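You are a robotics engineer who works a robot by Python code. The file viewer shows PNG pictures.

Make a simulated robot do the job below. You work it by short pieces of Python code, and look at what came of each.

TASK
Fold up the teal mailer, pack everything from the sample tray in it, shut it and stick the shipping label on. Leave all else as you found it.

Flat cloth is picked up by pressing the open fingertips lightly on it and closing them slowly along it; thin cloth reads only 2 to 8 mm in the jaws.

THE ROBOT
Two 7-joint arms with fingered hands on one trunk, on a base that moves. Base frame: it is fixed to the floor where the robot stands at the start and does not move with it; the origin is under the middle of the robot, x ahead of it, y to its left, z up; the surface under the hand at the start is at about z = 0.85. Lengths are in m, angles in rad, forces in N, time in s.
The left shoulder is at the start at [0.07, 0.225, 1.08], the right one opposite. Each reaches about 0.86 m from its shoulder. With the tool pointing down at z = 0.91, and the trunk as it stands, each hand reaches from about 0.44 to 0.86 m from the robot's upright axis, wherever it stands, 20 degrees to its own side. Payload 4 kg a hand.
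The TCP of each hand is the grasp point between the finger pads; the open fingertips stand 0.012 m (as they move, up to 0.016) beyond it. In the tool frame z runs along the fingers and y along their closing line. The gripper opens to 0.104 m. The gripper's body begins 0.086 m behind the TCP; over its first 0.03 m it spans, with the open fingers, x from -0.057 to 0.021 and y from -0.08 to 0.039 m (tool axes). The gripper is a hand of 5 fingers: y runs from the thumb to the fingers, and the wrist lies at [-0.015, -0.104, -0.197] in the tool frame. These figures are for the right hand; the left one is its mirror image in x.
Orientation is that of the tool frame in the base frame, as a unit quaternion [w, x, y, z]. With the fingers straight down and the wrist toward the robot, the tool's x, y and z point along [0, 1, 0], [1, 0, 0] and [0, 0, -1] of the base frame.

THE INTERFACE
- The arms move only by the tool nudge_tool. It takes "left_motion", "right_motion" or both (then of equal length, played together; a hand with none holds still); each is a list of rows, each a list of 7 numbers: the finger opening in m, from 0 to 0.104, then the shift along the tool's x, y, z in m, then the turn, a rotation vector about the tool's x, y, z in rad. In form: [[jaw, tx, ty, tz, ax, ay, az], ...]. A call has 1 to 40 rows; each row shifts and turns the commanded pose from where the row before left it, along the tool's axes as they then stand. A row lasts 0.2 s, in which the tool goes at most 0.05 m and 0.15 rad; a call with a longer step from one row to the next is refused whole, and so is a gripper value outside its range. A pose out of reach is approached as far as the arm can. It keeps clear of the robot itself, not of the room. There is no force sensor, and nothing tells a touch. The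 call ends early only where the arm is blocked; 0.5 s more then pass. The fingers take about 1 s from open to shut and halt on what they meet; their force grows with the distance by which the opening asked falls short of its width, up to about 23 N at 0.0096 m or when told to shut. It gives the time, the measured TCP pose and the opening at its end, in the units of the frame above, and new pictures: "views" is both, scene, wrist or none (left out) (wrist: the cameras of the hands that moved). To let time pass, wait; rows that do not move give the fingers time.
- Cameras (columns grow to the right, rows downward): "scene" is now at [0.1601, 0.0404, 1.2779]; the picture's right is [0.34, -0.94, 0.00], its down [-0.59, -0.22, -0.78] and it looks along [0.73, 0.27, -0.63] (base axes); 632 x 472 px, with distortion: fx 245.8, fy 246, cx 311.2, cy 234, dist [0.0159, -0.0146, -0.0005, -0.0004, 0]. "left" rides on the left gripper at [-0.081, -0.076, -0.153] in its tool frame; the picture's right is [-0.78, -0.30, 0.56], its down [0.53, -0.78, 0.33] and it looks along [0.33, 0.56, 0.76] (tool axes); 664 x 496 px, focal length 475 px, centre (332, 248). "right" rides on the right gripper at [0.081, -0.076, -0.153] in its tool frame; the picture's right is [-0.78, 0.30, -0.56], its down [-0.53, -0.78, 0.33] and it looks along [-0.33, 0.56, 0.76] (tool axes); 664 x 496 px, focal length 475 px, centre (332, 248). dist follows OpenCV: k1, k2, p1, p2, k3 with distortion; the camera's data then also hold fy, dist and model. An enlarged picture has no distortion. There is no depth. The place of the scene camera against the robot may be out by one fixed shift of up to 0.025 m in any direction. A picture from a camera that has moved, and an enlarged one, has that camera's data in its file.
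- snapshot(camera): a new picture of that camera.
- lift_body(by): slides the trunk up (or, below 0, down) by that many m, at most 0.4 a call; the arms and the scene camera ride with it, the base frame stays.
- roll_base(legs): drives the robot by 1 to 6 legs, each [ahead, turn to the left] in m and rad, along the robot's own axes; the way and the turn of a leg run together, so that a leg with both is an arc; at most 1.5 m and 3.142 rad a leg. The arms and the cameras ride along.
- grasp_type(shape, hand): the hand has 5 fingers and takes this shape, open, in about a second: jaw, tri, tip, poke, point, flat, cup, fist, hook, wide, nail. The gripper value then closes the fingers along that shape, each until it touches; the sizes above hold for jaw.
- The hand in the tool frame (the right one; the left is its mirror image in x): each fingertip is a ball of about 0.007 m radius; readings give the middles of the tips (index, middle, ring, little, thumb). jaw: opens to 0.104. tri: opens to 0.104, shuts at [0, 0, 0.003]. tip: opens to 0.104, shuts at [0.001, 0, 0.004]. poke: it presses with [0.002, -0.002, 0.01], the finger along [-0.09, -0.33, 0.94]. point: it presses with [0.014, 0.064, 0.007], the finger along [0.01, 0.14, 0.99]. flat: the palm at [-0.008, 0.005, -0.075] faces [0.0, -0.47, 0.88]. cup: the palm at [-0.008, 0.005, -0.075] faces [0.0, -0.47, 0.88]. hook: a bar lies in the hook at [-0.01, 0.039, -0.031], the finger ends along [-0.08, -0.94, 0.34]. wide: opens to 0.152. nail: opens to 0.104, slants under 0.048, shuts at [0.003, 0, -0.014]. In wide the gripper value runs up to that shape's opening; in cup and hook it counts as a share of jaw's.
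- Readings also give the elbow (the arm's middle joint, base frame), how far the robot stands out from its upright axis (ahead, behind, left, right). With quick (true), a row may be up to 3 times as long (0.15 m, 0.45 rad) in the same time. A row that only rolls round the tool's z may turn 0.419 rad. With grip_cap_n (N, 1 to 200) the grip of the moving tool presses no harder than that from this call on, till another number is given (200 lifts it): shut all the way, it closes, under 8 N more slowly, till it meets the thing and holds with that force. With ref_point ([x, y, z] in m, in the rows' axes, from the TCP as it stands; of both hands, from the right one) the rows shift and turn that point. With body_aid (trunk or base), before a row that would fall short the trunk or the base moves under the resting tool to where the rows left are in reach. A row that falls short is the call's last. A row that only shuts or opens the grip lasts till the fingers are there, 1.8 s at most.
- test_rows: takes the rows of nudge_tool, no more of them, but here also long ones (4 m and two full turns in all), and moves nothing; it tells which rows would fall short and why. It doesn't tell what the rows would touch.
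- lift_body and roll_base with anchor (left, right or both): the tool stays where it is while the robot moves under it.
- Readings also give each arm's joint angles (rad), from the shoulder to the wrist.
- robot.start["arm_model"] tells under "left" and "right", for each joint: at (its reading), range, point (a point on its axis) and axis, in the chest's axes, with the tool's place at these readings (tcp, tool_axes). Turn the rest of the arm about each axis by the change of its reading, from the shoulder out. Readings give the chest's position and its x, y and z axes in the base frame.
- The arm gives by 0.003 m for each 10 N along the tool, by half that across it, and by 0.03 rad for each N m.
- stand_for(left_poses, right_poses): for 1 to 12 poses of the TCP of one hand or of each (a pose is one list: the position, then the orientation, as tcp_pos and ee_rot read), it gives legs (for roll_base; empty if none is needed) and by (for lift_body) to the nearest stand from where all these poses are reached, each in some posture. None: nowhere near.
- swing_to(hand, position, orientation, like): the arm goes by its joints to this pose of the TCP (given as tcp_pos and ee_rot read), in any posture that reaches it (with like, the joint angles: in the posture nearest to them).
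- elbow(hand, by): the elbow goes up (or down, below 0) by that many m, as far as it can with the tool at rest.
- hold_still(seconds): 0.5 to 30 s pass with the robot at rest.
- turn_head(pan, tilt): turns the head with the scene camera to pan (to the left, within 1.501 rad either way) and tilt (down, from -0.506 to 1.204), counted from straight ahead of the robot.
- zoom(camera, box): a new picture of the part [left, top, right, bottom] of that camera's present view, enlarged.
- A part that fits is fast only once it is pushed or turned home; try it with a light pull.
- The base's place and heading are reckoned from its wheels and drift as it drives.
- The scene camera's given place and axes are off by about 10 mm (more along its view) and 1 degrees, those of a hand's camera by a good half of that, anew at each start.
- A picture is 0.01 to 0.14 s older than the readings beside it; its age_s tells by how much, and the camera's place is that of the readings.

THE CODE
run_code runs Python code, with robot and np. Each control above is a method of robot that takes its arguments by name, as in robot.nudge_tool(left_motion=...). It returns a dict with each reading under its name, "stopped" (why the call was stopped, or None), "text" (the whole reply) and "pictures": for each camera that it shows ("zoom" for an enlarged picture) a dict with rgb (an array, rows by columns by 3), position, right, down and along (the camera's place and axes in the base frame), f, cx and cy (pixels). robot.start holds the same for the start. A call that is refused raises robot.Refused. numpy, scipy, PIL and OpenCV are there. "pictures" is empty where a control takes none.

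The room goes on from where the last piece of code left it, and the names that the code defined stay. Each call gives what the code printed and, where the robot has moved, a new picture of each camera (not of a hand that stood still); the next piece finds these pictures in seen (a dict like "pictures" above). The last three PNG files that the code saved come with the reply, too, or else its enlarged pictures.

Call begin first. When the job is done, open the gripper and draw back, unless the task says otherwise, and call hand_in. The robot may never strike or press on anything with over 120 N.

Request:
begin()

```text
The code runs in /workdir/runs/start0.
t: 0.0
left_tcp_pos: [0.4342, 0.2971, 1.138]
left_ee_rot: [0.0, 0.707, 0.707, -0.001]
left_opening: 0.1038
left_shape: jaw
left_fingertips: [[-0.0061, 0.0579, 0.0035], [0.0105, 0.0588, 0.0039], [0.0285, 0.0605, 0.0], [0.0434, 0.0571, -0.0192], [0.0002, -0.0589, 0.0017]]
left_joint angles: [1.646, 1.052, -0.698, 2.019, 1.47, -2.011, 0.824]
left_elbow: [0.2411, 0.5054, 1.1086]
right_tcp_pos: [0.544, -0.06, 1.1158]
right_ee_rot: [0.0, 0.707, 0.707, -0.001]
right_opening: 0.1038
right_shape: jaw
right_fingertips: [[0.0056, 0.0582, 0.003], [-0.0113, 0.0593, 0.0038], [-0.0283, 0.0592, -0.0011], [-0.0436, 0.0567, -0.0195], [-0.0006, -0.0592, 0.002]]
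right_joint angles: [1.836, 0.414, -1.169, 1.665, -1.906, 1.829, -2.005]
right_elbow: [0.3681, -0.3406, 1.166]
trunk travel left (down, up): [-0.575, 0.365]
robot x, y, heading: [0.0014, 0.0003, -0.0]
stands out: [0.619, 0.27, 0.585, 0.414]
chest position: [0.0005, 0.0011, 1.0793]
chest axes: [[1.0, 0.0, -0.0002], [0.0, 1.0, -0.0001], [0.0002, 0.0001, 1.0]]
head pan, tilt: [0.351, 0.677]
at 0 s; pictures: scene, right, left
```

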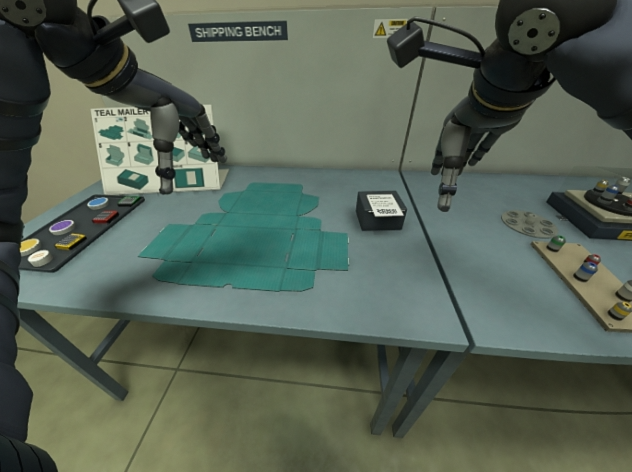

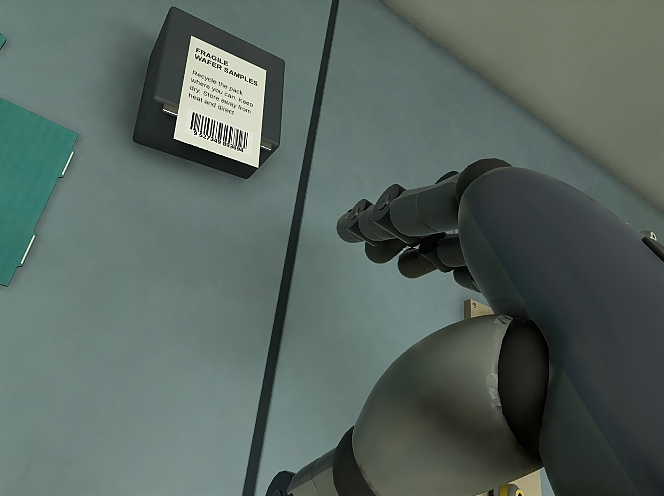

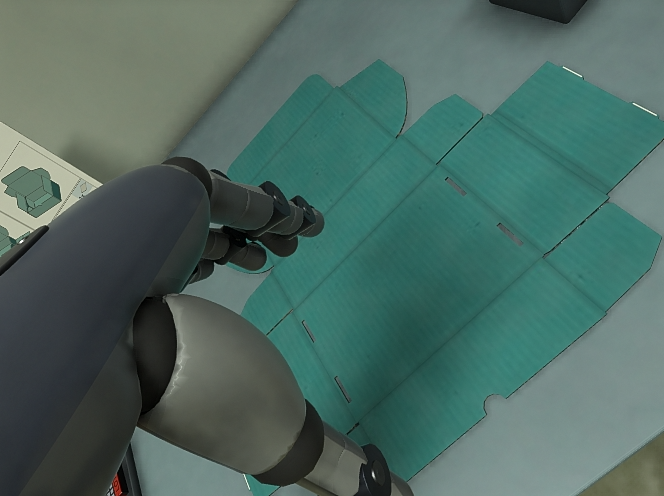

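```python
print(robot.start.keys())
print(robot.start['arm_model'])
import os
print(os.getcwd())
from PIL import Image
def save(p,name):
    Image.fromarray(p['rgb']).save(name)
r=robot.zoom(camera='scene',box=[85,95,235,205]); save(r['pictures']['zoom'],'a.png'); print({k:v for k,v in r['pictures']['zoom'].items() if k!='rgb'})
r=robot.zoom(camera='scene',box=[0,175,160,295]); save(r['pictures']['zoom'],'b.png')
r=robot.zoom(camera='scene',box=[125,150,375,320]); save(r['pictures']['zoom'],'c.png')
```

```text
dict_keys(['stopped', 'text', 't', 'left_tcp_pos', 'left_ee_rot', 'left_opening', 'left_shape', 'left_fingertips', 'left_joint angles', 'left_elbow', 'right_tcp_pos', 'right_ee_rot', 'right_opening', 'right_shape', 'right_fingertips', 'right_joint angles', 'right_elbow', 'trunk travel left (down, up)', 'robot x, y, heading', 'stands out', 'chest position', 'chest axes', 'head pan, tilt', 'pictures', 'arm_model'])
{'left': {'at': [1.64567, 1.05296, -0.69778, 2.01952, 1.46904, -2.0101, 0.82345], 'range': [[-1.15192, 2.96706], [-0.40143, 2.56563], [-2.56563, 2.56563], [0.03491, 2.51327], [-2.86234, 2.86234], [-2.00713, 2.00713], [-3.00197, 3.00197]], 'point': [[0.0698, 0.1549, 0.0001], [0.0698, 0.2249, 0.0001], [0.1187, 0.3109, 0.0038], [0.2427, 0.5053, 0.0285], [0.2793, 0.4523, 0.1066], [0.329, 0.3124, 0.2562], [0.3621, 0.3124, 0.2123]], 'axis': [[0.0, -1.0, -0.0001], [-0.0749, -0.0001, 0.9972], [-0.4936, -0.8689, -0.0372], [0.7121, -0.3792, -0.5909], [-0.2357, 0.6636, -0.7099], [-0.5856, -0.68, -0.4412], [-0.6017, -0.0001, 0.7987]], 'slides': [False, False, False, False, False, False, False], 'tcp': [0.4334, 0.2974, 0.059], 'tool_axes': [[-0.0005, 1.0, -0.0002], [1.0, 0.0005, -0.0001], [-0.0001, -0.0002, -1.0]]}, 'right': {'at': [1.83626, 0.41417, -1.16989, 1.66417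, -1.9052, 1.82911, -2.00573], 'range': [[-1.15192, 2.96706], [-0.40143, 2.56563], [-2.56563, 2.56563], [0.03491, 2.51327], [-2.86234, 2.86234], [-2.00713, 2.00713], [-3.00197, 3.00197]], 'point': [[0.0698, -0.1551, 0.0001], [0.0698, -0.2251, 0.0001], [0.1573, -0.265, 0.0238], [0.3664, -0.3411, 0.0888], [0.4015, -0.2605, 0.1391], [0.4377, -0.0757, 0.2338], [0.4708, -0.0757, 0.1899]], 'axis': [[0.0, -1.0, -0.0001], [0.2625, 0.0001, -0.9649], [0.8834, -0.4024, 0.2403], [-0.3932, -0.3573, 0.8472], [0.1715, 0.8767, 0.4494], [-0.7242, 0.4215, -0.5458], [0.6019, 0.0001, -0.7986]], 'slides': [False, False, False, False, False, False, False], 'tcp': [0.5421, -0.0607, 0.0366], 'tool_axes': [[0.0, 1.0, 0.0002], [1.0, 0.0, 0.0001], [0.0001, 0.0002, -1.0]]}}
/workdir/runs/start0
{'position': array([0.1601, 0.0404, 1.2779]), 'right': array([ 0.3439, -0.939 ,  0.    ]), 'down': array([-0.5885, -0.2156, -0.7792]), 'along': array([ 0.7317,  0.2679, -0.6267]), 'f': 1033.9, 'cx': 950.6, 'cy': 588.2, 'age_s': 0.038}
at 0 s; pictures: a.png, b.png, c.png
```

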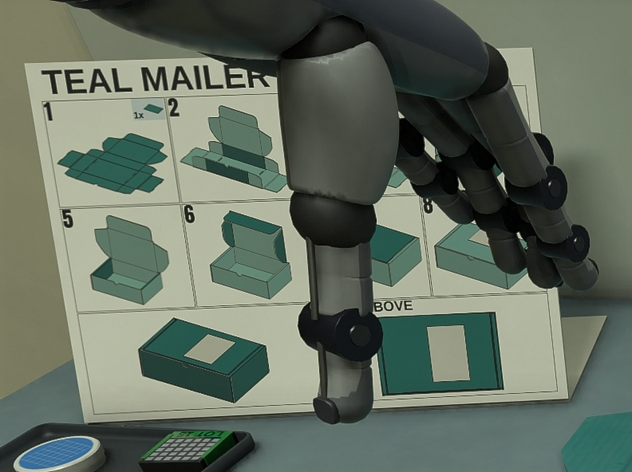

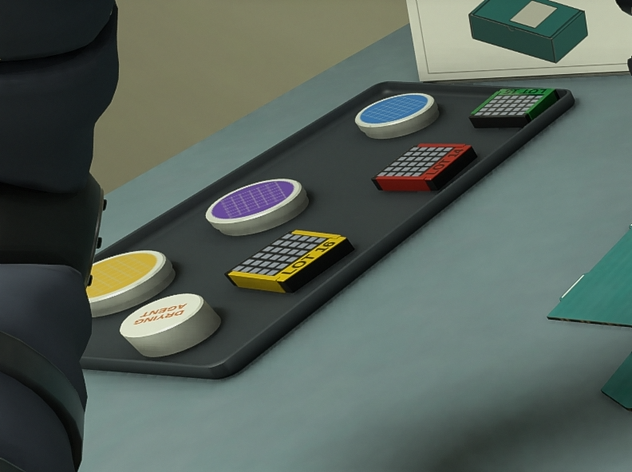

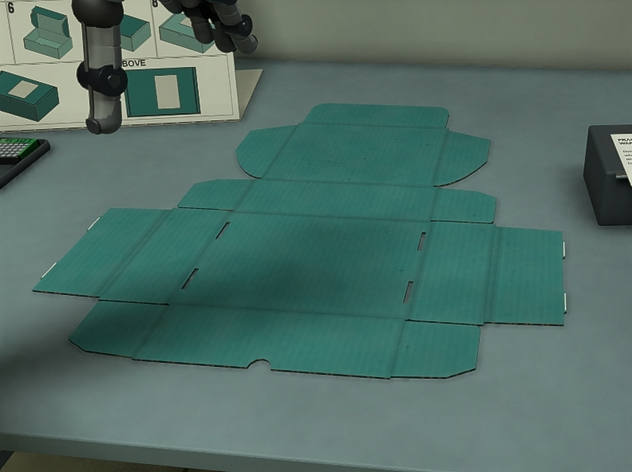

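```python
src = r'''
import numpy as np, cv2
from PIL import Image, ImageDraw
from scipy.spatial.transform import Rotation as Rot, Slerp
np.set_printoptions(precision=4,suppress=True,linewidth=160)
def q2R(q): return Rot.from_quat([q[1],q[2],q[3],q[0]]).as_matrix()
def R2q(R):
    q=Rot.from_matrix(R).as_quat(); return [float(q[3]),float(q[0]),float(q[1]),float(q[2])]
def save(p,name):
    Image.fromarray(p['rgb'] if isinstance(p,dict) else p).save(name)
def rot(axis,deg):
    a={'x':[1,0,0],'y':[0,1,0],'z':[0,0,1]}.get(axis,axis) if isinstance(axis,str) else axis
    a=np.array(a,float); a/=np.linalg.norm(a)
    return Rot.from_rotvec(a*np.radians(deg)).as_matrix()
RD=np.array([[0,1,0],[1,0,0],[0,0,-1.]]).T
def ray(p,u,v):
    if 'dist' in p and p['dist'] is not None:
        K=np.array([[p['f'],0,p['cx']],[0,p.get('fy',p['f']),p['cy']],[0,0,1.]])
        x,y=cv2.undistortPoints(np.array([[[u,v]]],float),K,np.array(p['dist'],float))[0,0]
    else:
        x,y=(u-p['cx'])/p['f'],(v-p['cy'])/p['f']
    d=np.array(p['along'])+x*np.array(p['right'])+y*np.array(p['down'])
    return np.array(p['position'],float),d/np.linalg.norm(d)
def onz(p,u,v,z):
    o,d=ray(p,u,v); return o+d*(z-o[2])/d[2]
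def proj(p,X):
    X=np.atleast_2d(np.array(X,float))-np.array(p['position'])
    c=np.stack([X@np.array(p['right']),X@np.array(p['down']),X@np.array(p['along'])],1)
    K=np.array([[p['f'],0,p['cx']],[0,p.get('fy',p['f']),p['cy']],[0,0,1.]])
    dist=np.array(p['dist'],float) if 'dist' in p and p['dist'] is not None else np.zeros(5)
    return cv2.projectPoints(c,np.zeros(3),np.zeros(3),K,dist)[0][:,0]
def tri(*obs):
    A=np.zeros((3,3));b=np.zeros(3);rs=[]
    for p,u,v in obs:
        o,d=ray(p,u,v);M=np.eye(3)-np.outer(d,d);A+=M;b+=M@o;rs.append((o,M))
    X=np.linalg.solve(A,b)
    return X,[float(np.linalg.norm(M@(X-o))) for o,M in rs]
'''
open('h0.py','w').write(src); exec(src)
S=dict(robot.start)
print({k:v for k,v in robot.start['pictures']['scene'].items() if k!='rgb'})
print({k:v for k,v in robot.start['pictures']['left'].items() if k!='rgb'})
P0=robot.start['pictures']
r=robot.nudge_tool(left_motion=[[0.104,0.0,0,-0.04,0,0,0]]*3)
print(r['text'])
r=robot.zoom(camera='scene',box=[85,95,235,205]); save(r['pictures']['zoom'],'a.png')
```

```text
{'position': array([0.1601, 0.0404, 1.2779]), 'right': array([ 0.3439, -0.939 ,  0.    ]), 'down': array([-0.5885, -0.2156, -0.7792]), 'along': array([ 0.7317,  0.2679, -0.6267]), 'f': 245.8, 'cx': 311.2, 'cy': 234.0, 'fy': 246.0, 'dist': array([ 0.0159, -0.0146, -0.0005, -0.0004,  0.    ]), 'model': 'radial', 'age_s': 0.038}
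{'position': array([0.3574, 0.2163, 1.2907]), 'right': array([-0.2956, -0.7763, -0.5568]), 'down': array([-0.7772,  0.5343, -0.3323]), 'along': array([ 0.5554,  0.3345, -0.7613]), 'f': 474.7, 'cx': 332.0, 'cy': 248.0, 'age_s': 0.05}
t: 1.7
left_tcp_pos: [0.4331, 0.2978, 1.2592]
left_ee_rot: [0.0, 0.707, 0.707, -0.001]
left_opening: 0.1038
left_shape: jaw
left_fingertips: [[-0.0061, 0.0579, 0.0035], [0.0105, 0.0588, 0.0039], [0.0285, 0.0605, 0.0], [0.0434, 0.0571, -0.0192], [0.0002, -0.0589, 0.0017]]
left_joint angles: [2.236, 0.939, -1.143, 1.642, 1.618, -2.012, 0.716]
left_elbow: [0.2304, 0.4818, 1.2174]
right_tcp_pos: [0.5442, -0.0598, 1.1156]
right_ee_rot: [0.0, 0.707, 0.707, -0.001]
right_opening: 0.1038
right_shape: jaw
right_fingertips: [[0.0056, 0.0582, 0.003], [-0.0113, 0.0593, 0.0038], [-0.0283, 0.0592, -0.0011], [-0.0436, 0.0567, -0.0195], [-0.0006, -0.0592, 0.002]]
right_joint angles: [1.838, 0.414, -1.169, 1.662, -1.904, 1.829, -2.007]
right_elbow: [0.3659, -0.3404, 1.1699]
left joints allow a turn about the tool's z of: [1.571, -1.571]
trunk travel left (down, up): [-0.575, 0.365]
robot x, y, heading: [0.0014, 0.0003, -0.0]
stands out: [0.619, 0.27, 0.557, 0.414]
chest position: [0.0005, 0.0007, 1.0795]
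chest axes: [[1.0, 0.0001, -0.0002], [-0.0001, 1.0, -0.0002], [0.0002, 0.0002, 1.0]]
head pan, tilt: [0.351, 0.677]
at 2 s; pictures: scene, left, a.png
```

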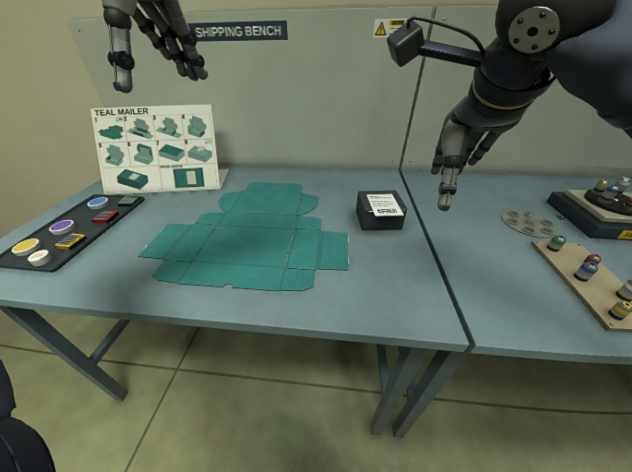

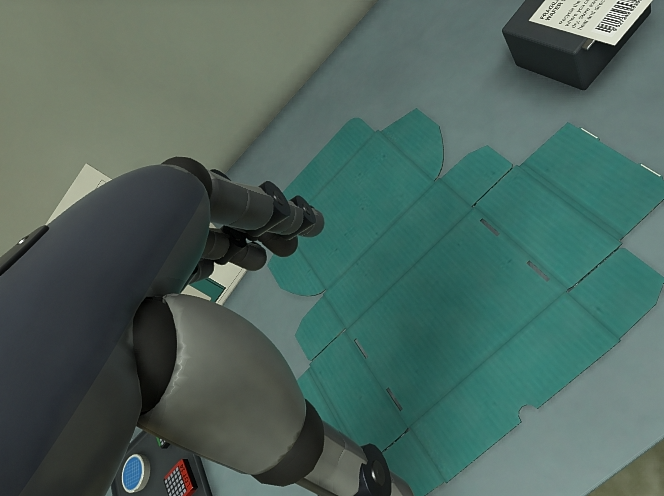

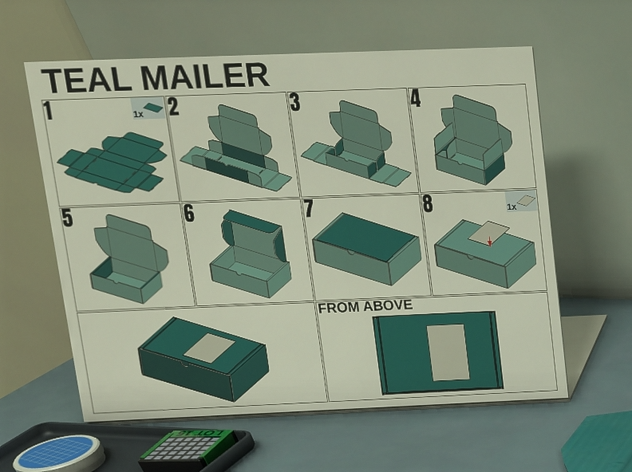

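```python
ims=[]
for b in ([92,112,157,143],[152,112,217,143],[96,139,161,170],[154,137,219,168]):
    r=robot.zoom(camera='scene',box=b); ims.append(r['pictures']['zoom']['rgb']); print(ims[-1].shape)
def up(a,k): return cv2.resize(a,None,fx=k,fy=k,interpolation=cv2.INTER_CUBIC)
save(up(np.vstack(ims[:2]),1.6),'a.png'); save(up(np.vstack(ims[2:]),1.6),'b.png')
r=robot.zoom(camera='scene',box=[105,160,215,195]); save(up(r['pictures']['zoom']['rgb'],1.6),'c.png')
```

```text
(472, 632, 3)
(472, 632, 3)
(472, 632, 3)
(472, 632, 3)
at 2 s; pictures: a.png, b.png, c.png
```

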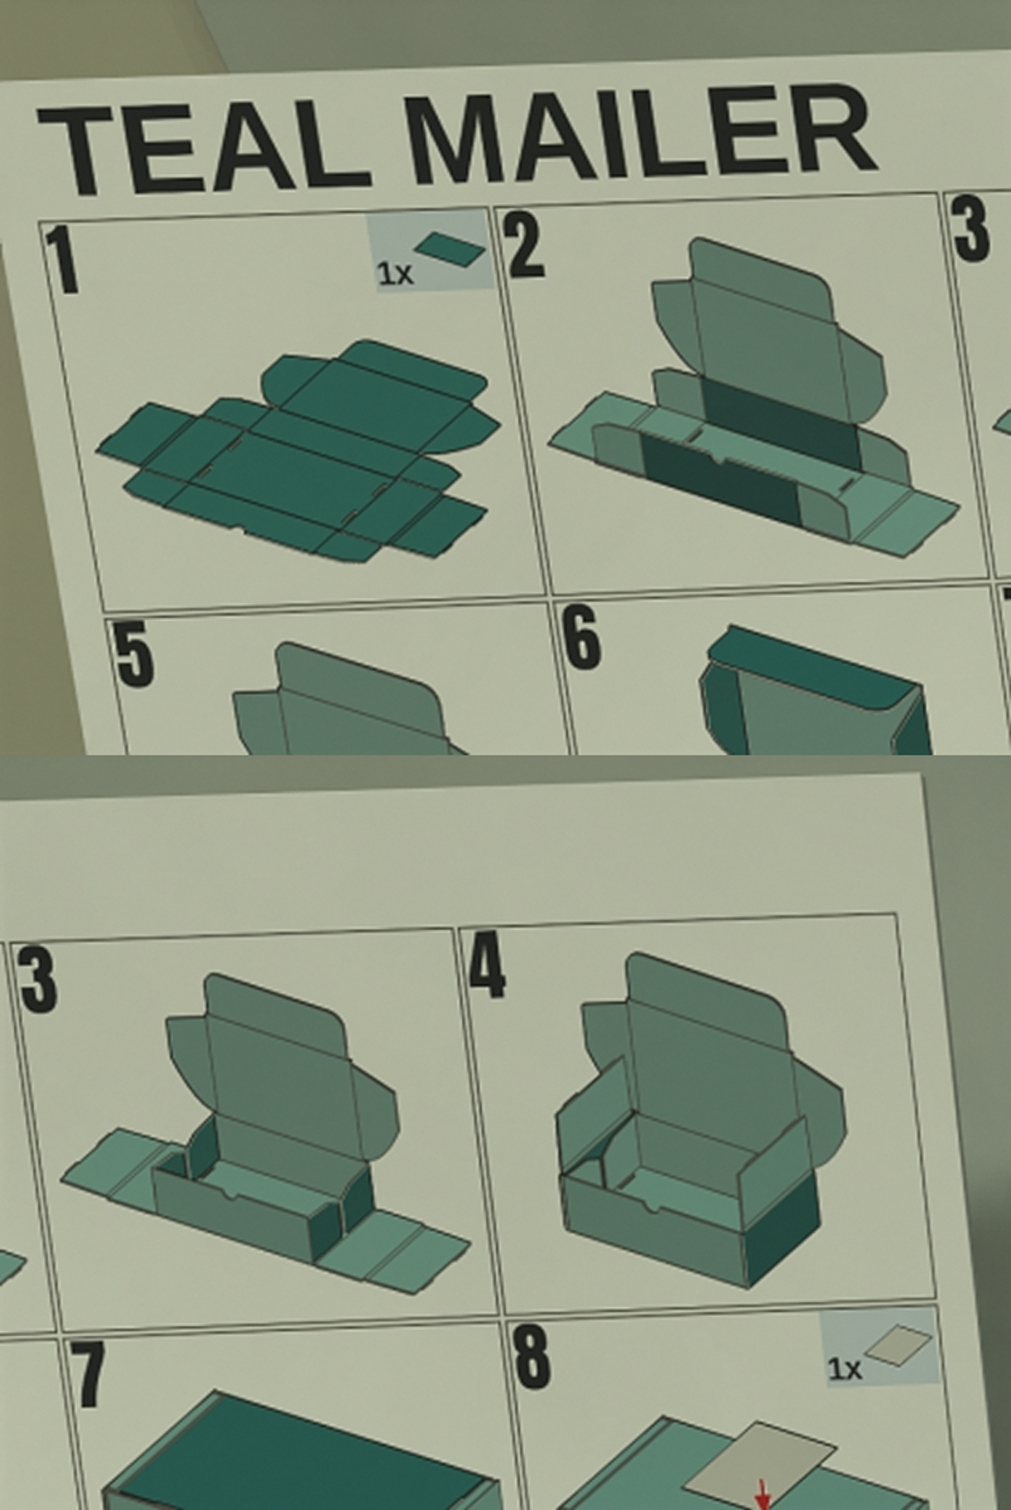

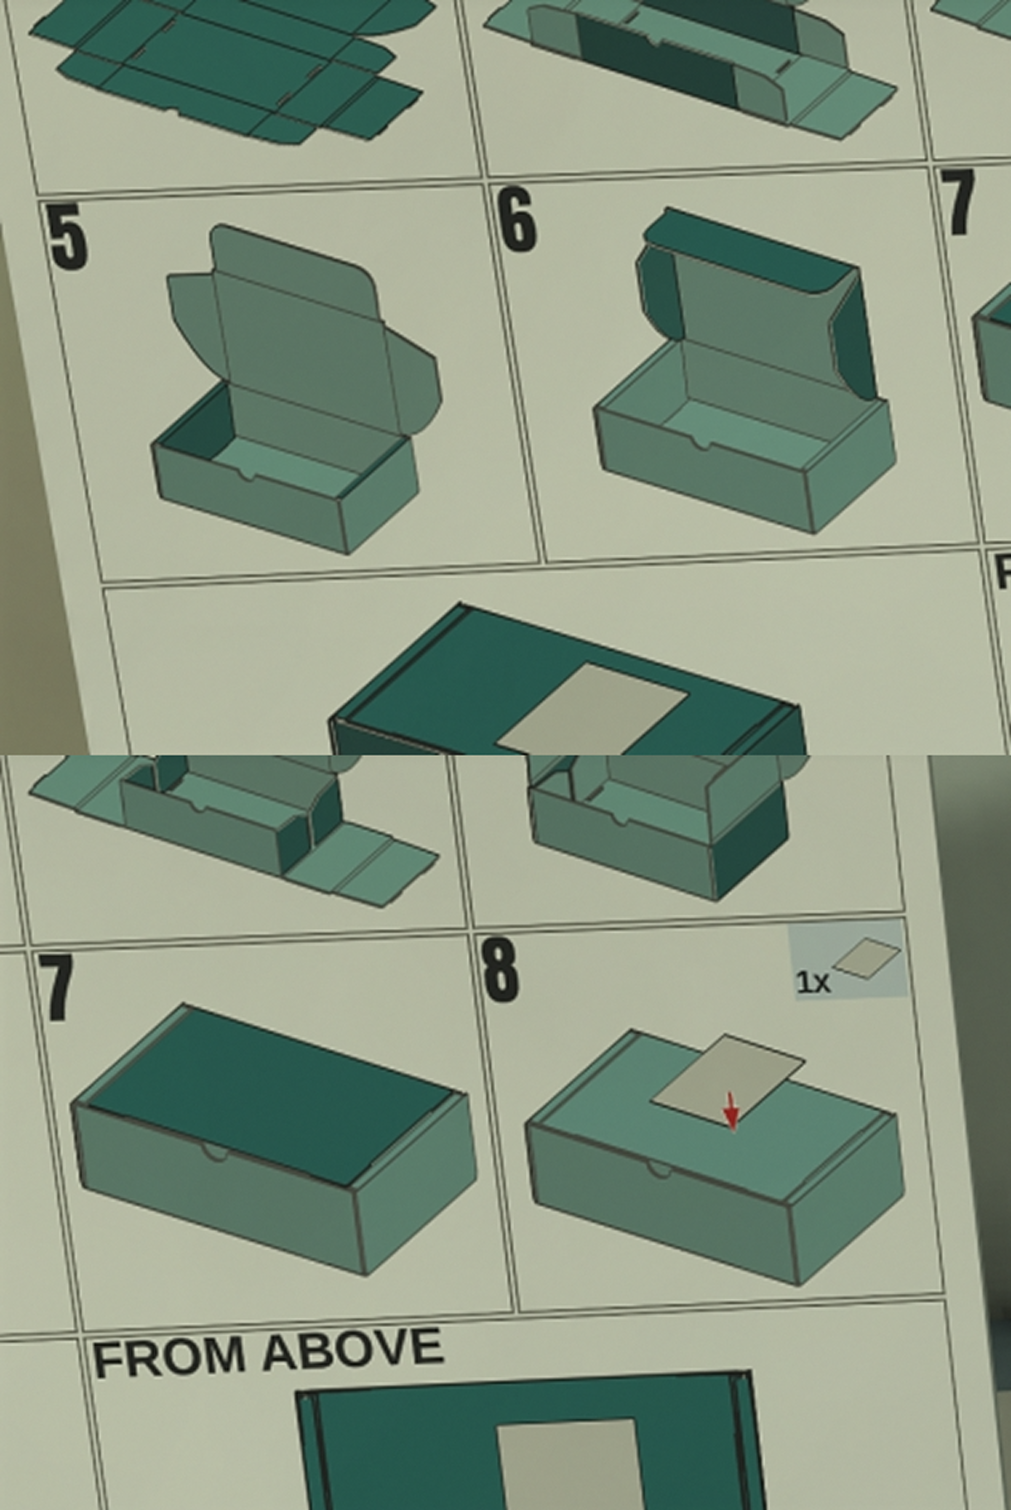

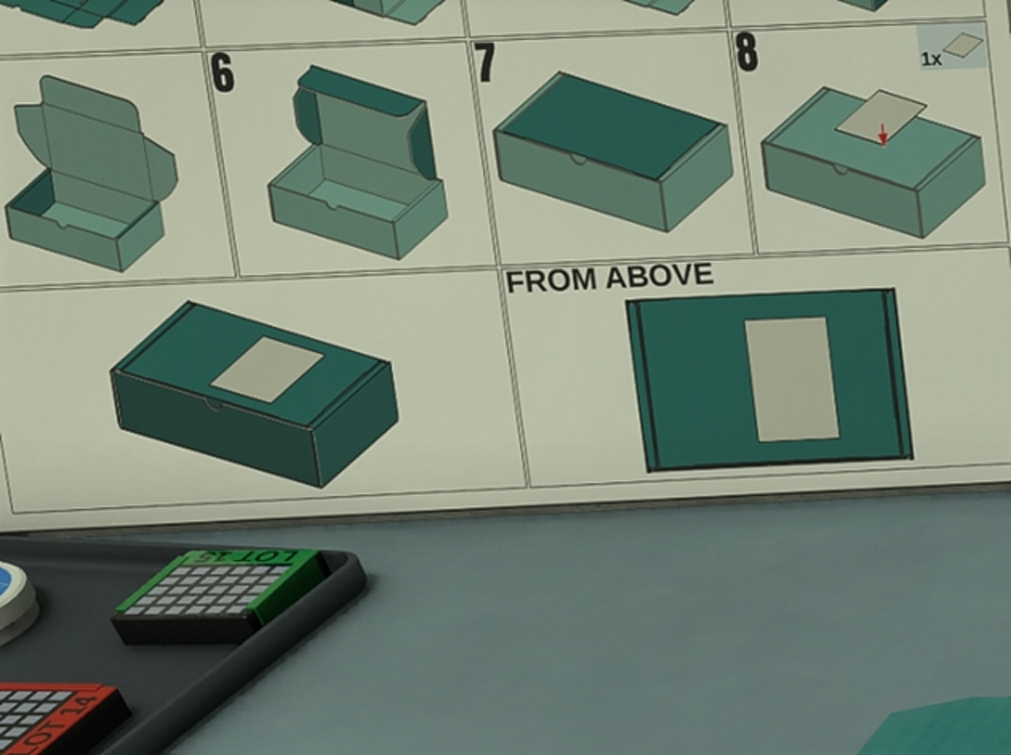

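```python
src2=r'''
def ortho(p,x0,x1,y0,y1,z,s=1500,grid=0.05):
    # top view: up = +x, left = +y
    W=int((y1-y0)*s);H=int((x1-x0)*s)
    ys=y1-(np.arange(W)+.5)/s; xs=x1-(np.arange(H)+.5)/s
    Y,X=np.meshgrid(ys,xs)
    P=np.stack([X,Y,np.full_like(X,z)],-1).reshape(-1,3)-np.array(p['position'])
    zc=P@np.array(p['along']); x=P@np.array(p['right'])/zc; y=P@np.array(p['down'])/zc
    if 'dist' in p:
        k1,k2,p1,p2,k3=p['dist']; r2=x*x+y*y; f=1+k1*r2+k2*r2*r2
        x,y=x*f+2*p1*x*y+p2*(r2+2*x*x),y*f+p1*(r2+2*y*y)+2*p2*x*y
    u=(x*p['f']+p['cx']); v=(y*p.get('fy',p['f'])+p['cy']); u[zc<0]=-10
    im=cv2.remap(p['rgb'],u.reshape(H,W).astype('f4')-.5,v.reshape(H,W).astype('f4')-.5,cv2.INTER_CUBIC)
    if grid:
        for gx in np.arange(np.ceil(x0/grid),x1/grid)*grid:
            for gy in np.arange(np.ceil(y0/grid),y1/grid)*grid:
                cv2.drawMarker(im,(int((y1-gy)*s),int((x1-gx)*s)),(255,255,0),cv2.MARKER_CROSS,7,1)
            cv2.putText(im,'%.2f'%gx,(2,int((x1-gx)*s)+4),0,.4,(255,255,0),1)
        for gy in np.arange(np.ceil(y0/grid),y1/grid)*grid:
            cv2.putText(im,'%.2f'%gy,(int((y1-gy)*s)-14,12),0,.4,(255,255,0),1)
    return im
def up(a,k): return cv2.resize(a,None,fx=k,fy=k,interpolation=cv2.INTER_CUBIC)
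'''
open('h1.py','w').write(src2); exec(src2)
PL1=seen['left']
z=robot.zoom(camera='scene',box=[125,150,375,320])['pictures']['zoom']; PZ=z
save(ortho(z,0.4,0.95,0.0,0.6,0.85),'a.png')
save(ortho(PL1,0.4,0.95,0.0,0.6,0.85),'b.png')
save(ortho(P0['left'],0.4,0.95,0.0,0.6,0.85),'c.png')
```

```text
at 2 s; pictures: a.png, b.png, c.png
```

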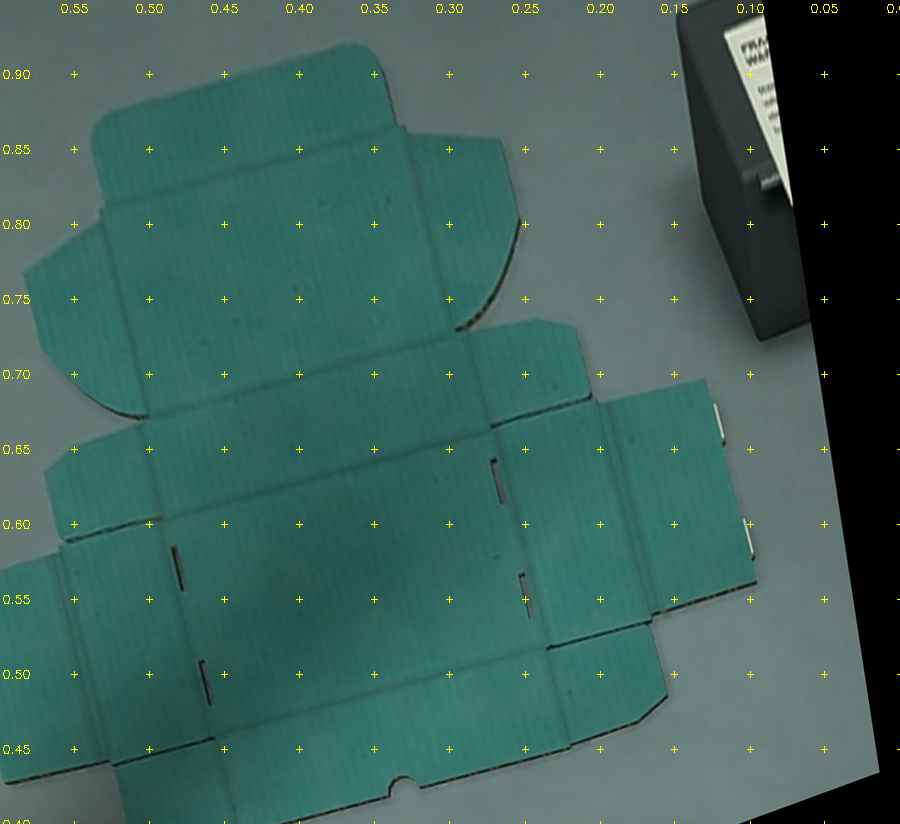

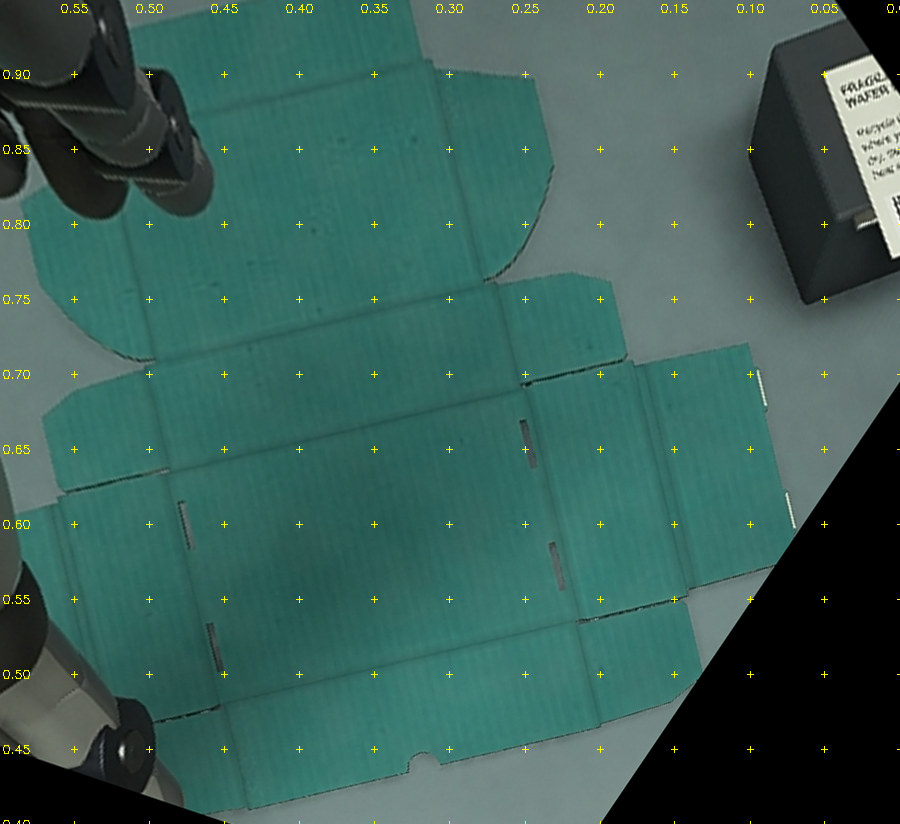

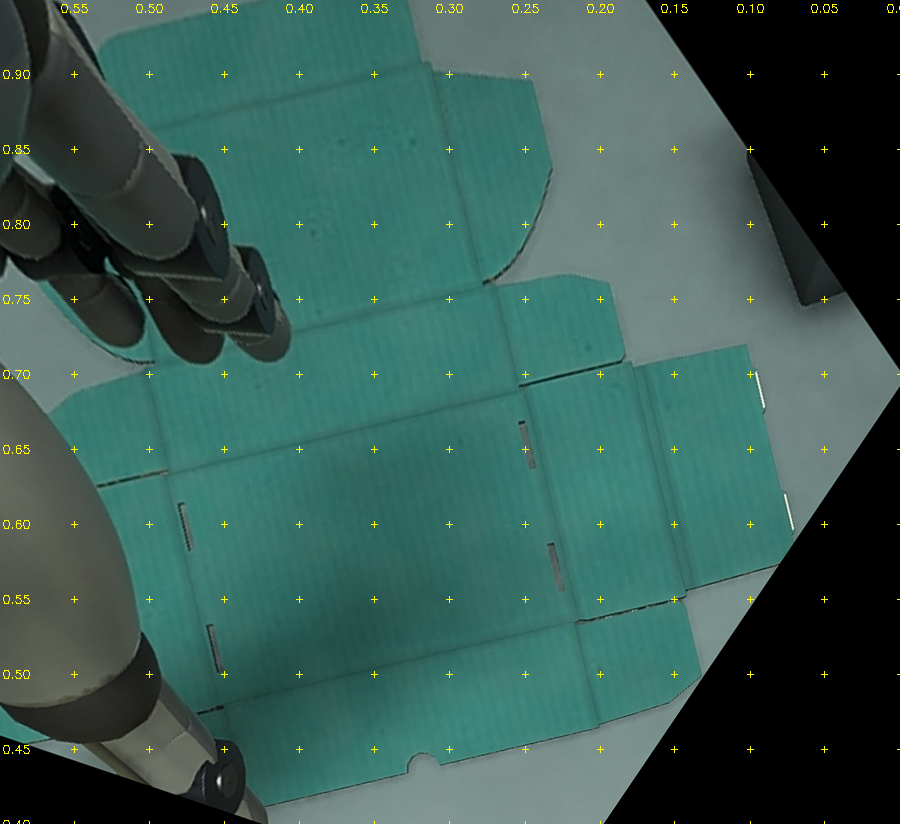

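```python
r=robot.turn_head(pan=0.9,tilt=0.7); PA=r['pictures']['scene']; save(up(PA['rgb'],1.5),'a.png')
r=robot.turn_head(pan=0.5,tilt=1.2); PB=r['pictures']['scene']; save(up(PB['rgb'],1.5),'b.png')
print({k:v for k,v in PB.items() if k!='rgb'})
save(ortho(PA,0.2,1.2,-0.2,1.2,0.87,s=700,grid=0.1),'c.png')
```

```text
{'position': array([0.1119, 0.0339, 1.2267]), 'right': array([ 0.4795, -0.8775,  0.    ]), 'down': array([-0.8182, -0.4471, -0.3614]), 'along': array([ 0.3171,  0.1733, -0.9324]), 'f': 245.8, 'cx': 311.2, 'cy': 234.0, 'fy': 246.0, 'dist': array([ 0.0159, -0.0146, -0.0005, -0.0004,  0.    ]), 'model': 'radial', 'age_s': 0.051}
at 4 s; pictures: scene, a.png, b.png, c.png
```

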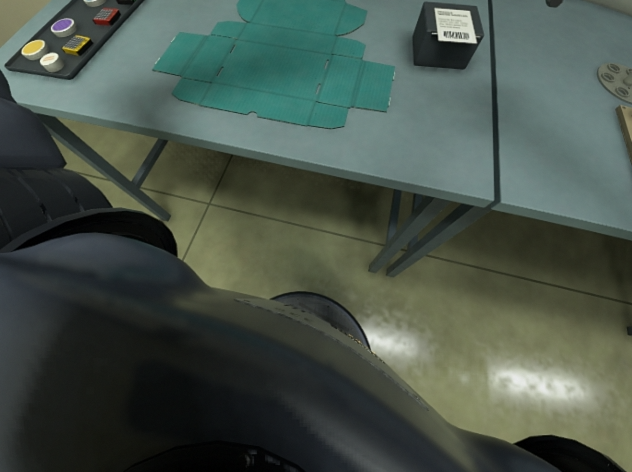

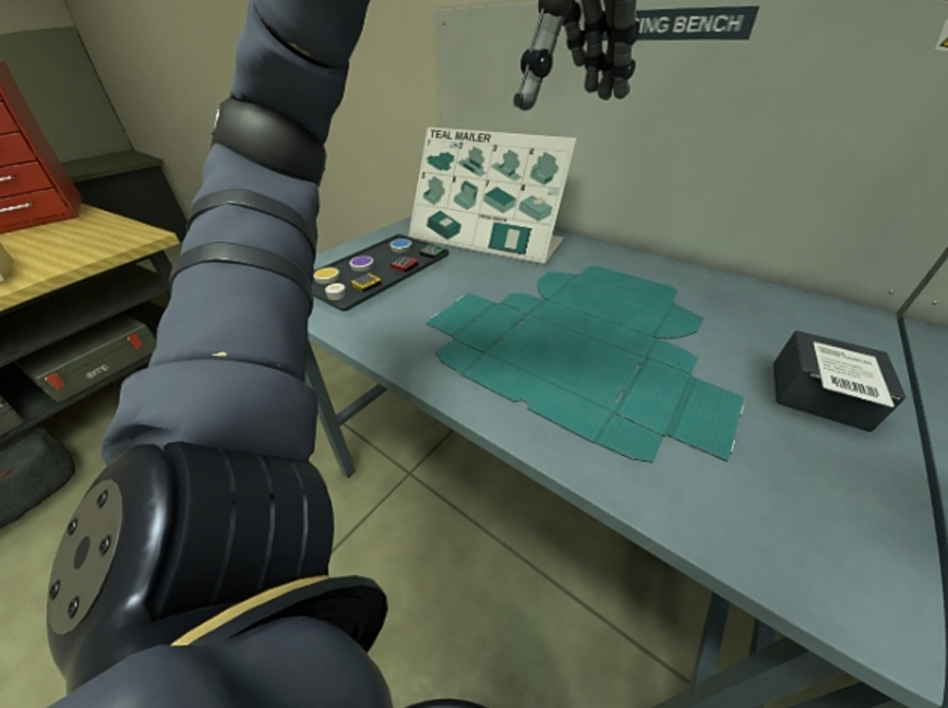

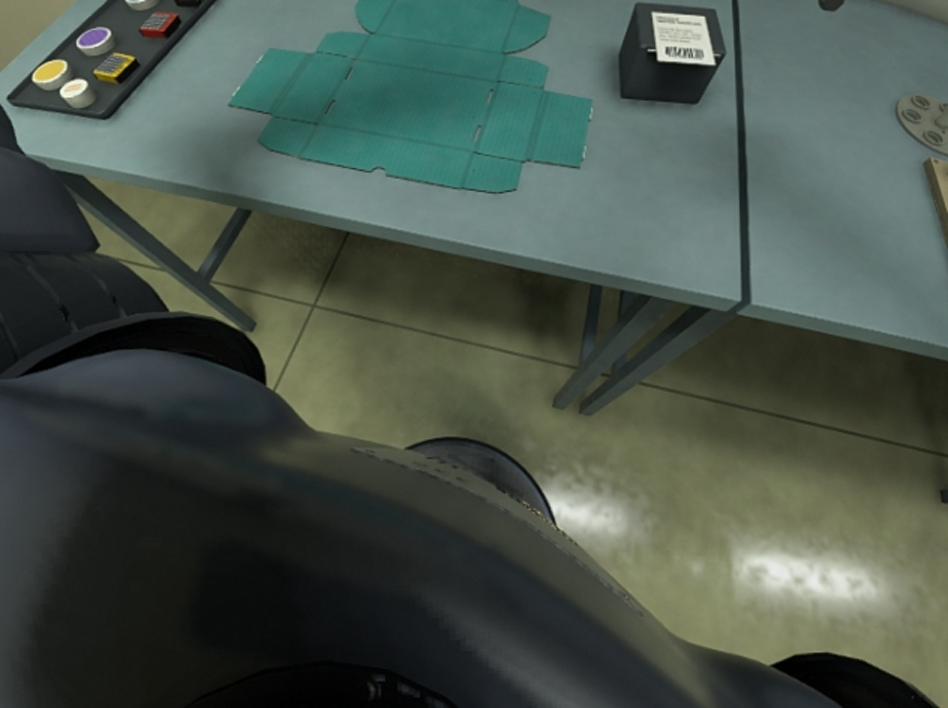

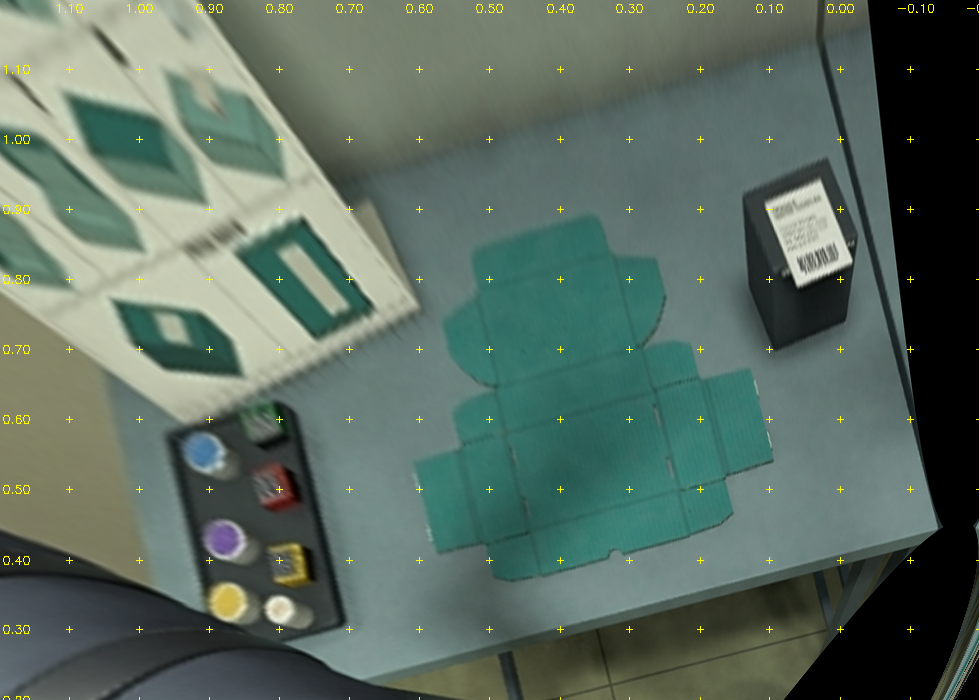

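```python
print(onz(PA,118,160,0.85))
th=np.arctan2(0.22,0.02)
r=robot.roll_base(legs=[[0,th],[0.221,0],[0,np.radians(13)-th]])
print(r['text'])
r=robot.turn_head(pan=0,tilt=0.8)
```

```text
[0.1044 1.3478 0.85  ]
t: 12.8
left_tcp_pos: [0.4025, 0.5858, 1.259]
left_ee_rot: [0.001, 0.642, 0.766, 0.0]
left_opening: 0.1038
left_shape: jaw
left_fingertips: [[-0.0061, 0.0579, 0.0035], [0.0105, 0.0588, 0.0039], [0.0285, 0.0605, 0.0], [0.0434, 0.0571, -0.0192], [0.0002, -0.0589, 0.0017]]
left_joint angles: [2.234, 0.939, -1.14, 1.644, 1.618, -2.014, 0.719]
left_elbow: [0.1757, 0.7338, 1.2128]
right_tcp_pos: [0.5751, 0.2526, 1.1154]
right_ee_rot: [0.0, 0.642, 0.767, 0.0]
right_opening: 0.1038
right_shape: jaw
right_fingertips: [[0.0056, 0.0582, 0.003], [-0.0113, 0.0593, 0.0038], [-0.0283, 0.0592, -0.0011], [-0.0436, 0.0567, -0.0195], [-0.0006, -0.0592, 0.002]]
right_joint angles: [1.838, 0.414, -1.171, 1.662, -1.904, 1.829, -2.007]
right_elbow: [0.4498, -0.0535, 1.1665]
trunk travel left (down, up): [-0.574, 0.366]
robot x, y, heading: [0.0296, 0.2147, 0.181]
stands out: [0.619, 0.27, 0.558, 0.414]
chest position: [0.0302, 0.2178, 1.08]
chest axes: [[0.9844, 0.1758, -0.0001], [-0.1758, 0.9844, -0.0005], [0.0, 0.0006, 1.0]]
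head pan, tilt: [0.501, 1.201]
at 14 s; pictures: scene, right, left
```

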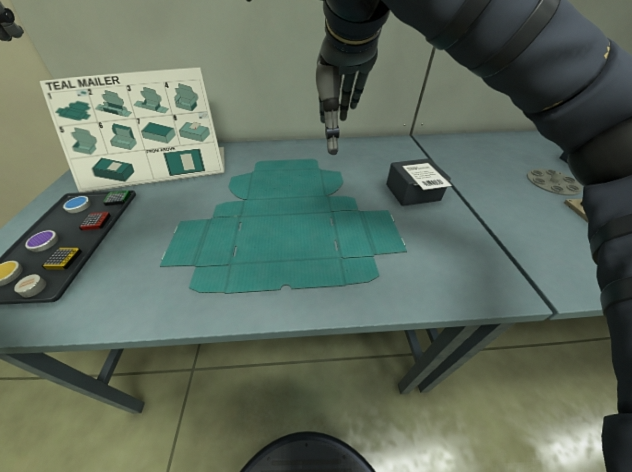

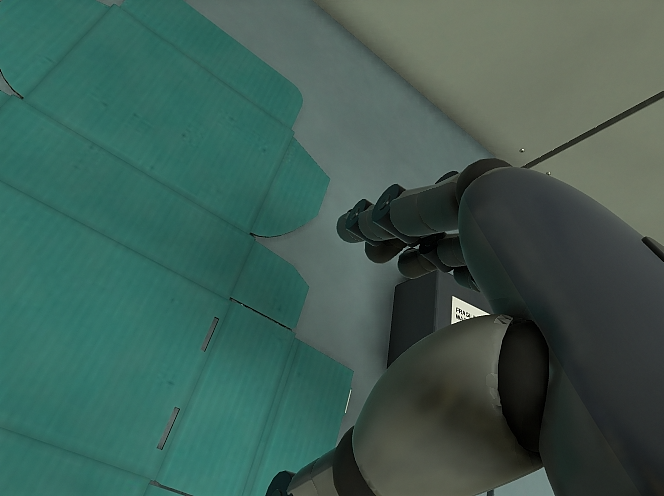

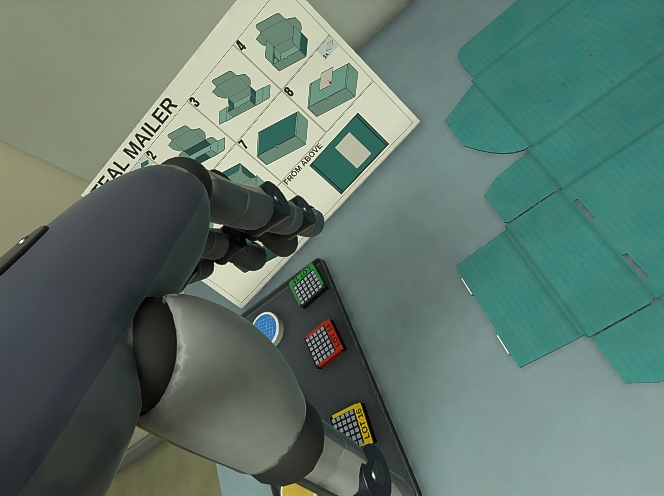

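```python
r=robot.roll_base(legs=[[0,0.055]])
print(r['text'])
S=r
ps=robot.zoom(camera='scene',box=[140,130,430,330])['pictures']['zoom']
pl=robot.snapshot(camera='left')['pictures']['left']; pr=robot.snapshot(camera='right')['pictures']['right']
for n,p in zip('abc',(ps,pl,pr)): save(ortho(p,0.38,1.0,0.0,0.7,0.852),n+'.png')
```

```text
t: 15.6
left_tcp_pos: [0.3831, 0.6058, 1.258]
left_ee_rot: [0.0, 0.619, 0.785, 0.0]
left_opening: 0.1038
left_shape: jaw
left_fingertips: [[-0.0061, 0.0579, 0.0035], [0.0105, 0.0588, 0.0039], [0.0285, 0.0605, 0.0], [0.0434, 0.0571, -0.0192], [0.0002, -0.0589, 0.0017]]
left_joint angles: [2.234, 0.939, -1.14, 1.644, 1.618, -2.014, 0.719]
left_elbow: [0.1439, 0.7387, 1.2139]
right_tcp_pos: [0.5716, 0.2848, 1.1152]
right_ee_rot: [0.001, 0.62, 0.784, -0.001]
right_opening: 0.1037
right_shape: jaw
right_fingertips: [[0.0056, 0.0582, 0.003], [-0.0113, 0.0593, 0.0038], [-0.0283, 0.0592, -0.0011], [-0.0436, 0.0567, -0.0195], [-0.0006, -0.0592, 0.002]]
right_joint angles: [1.838, 0.414, -1.171, 1.662, -1.904, 1.829, -2.007]
right_elbow: [0.4664, -0.0323, 1.1693]
trunk travel left (down, up): [-0.574, 0.366]
robot x, y, heading: [0.0304, 0.2185, 0.231]
stands out: [0.619, 0.27, 0.557, 0.415]
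chest position: [0.0304, 0.217, 1.0786]
chest axes: [[0.973, 0.2308, -0.0002], [-0.2308, 0.973, 0.0003], [0.0003, -0.0002, 1.0]]
head pan, tilt: [0.0, 0.798]
at 16 s; pictures: scene, right, left, a.png, b.png, c.png
```

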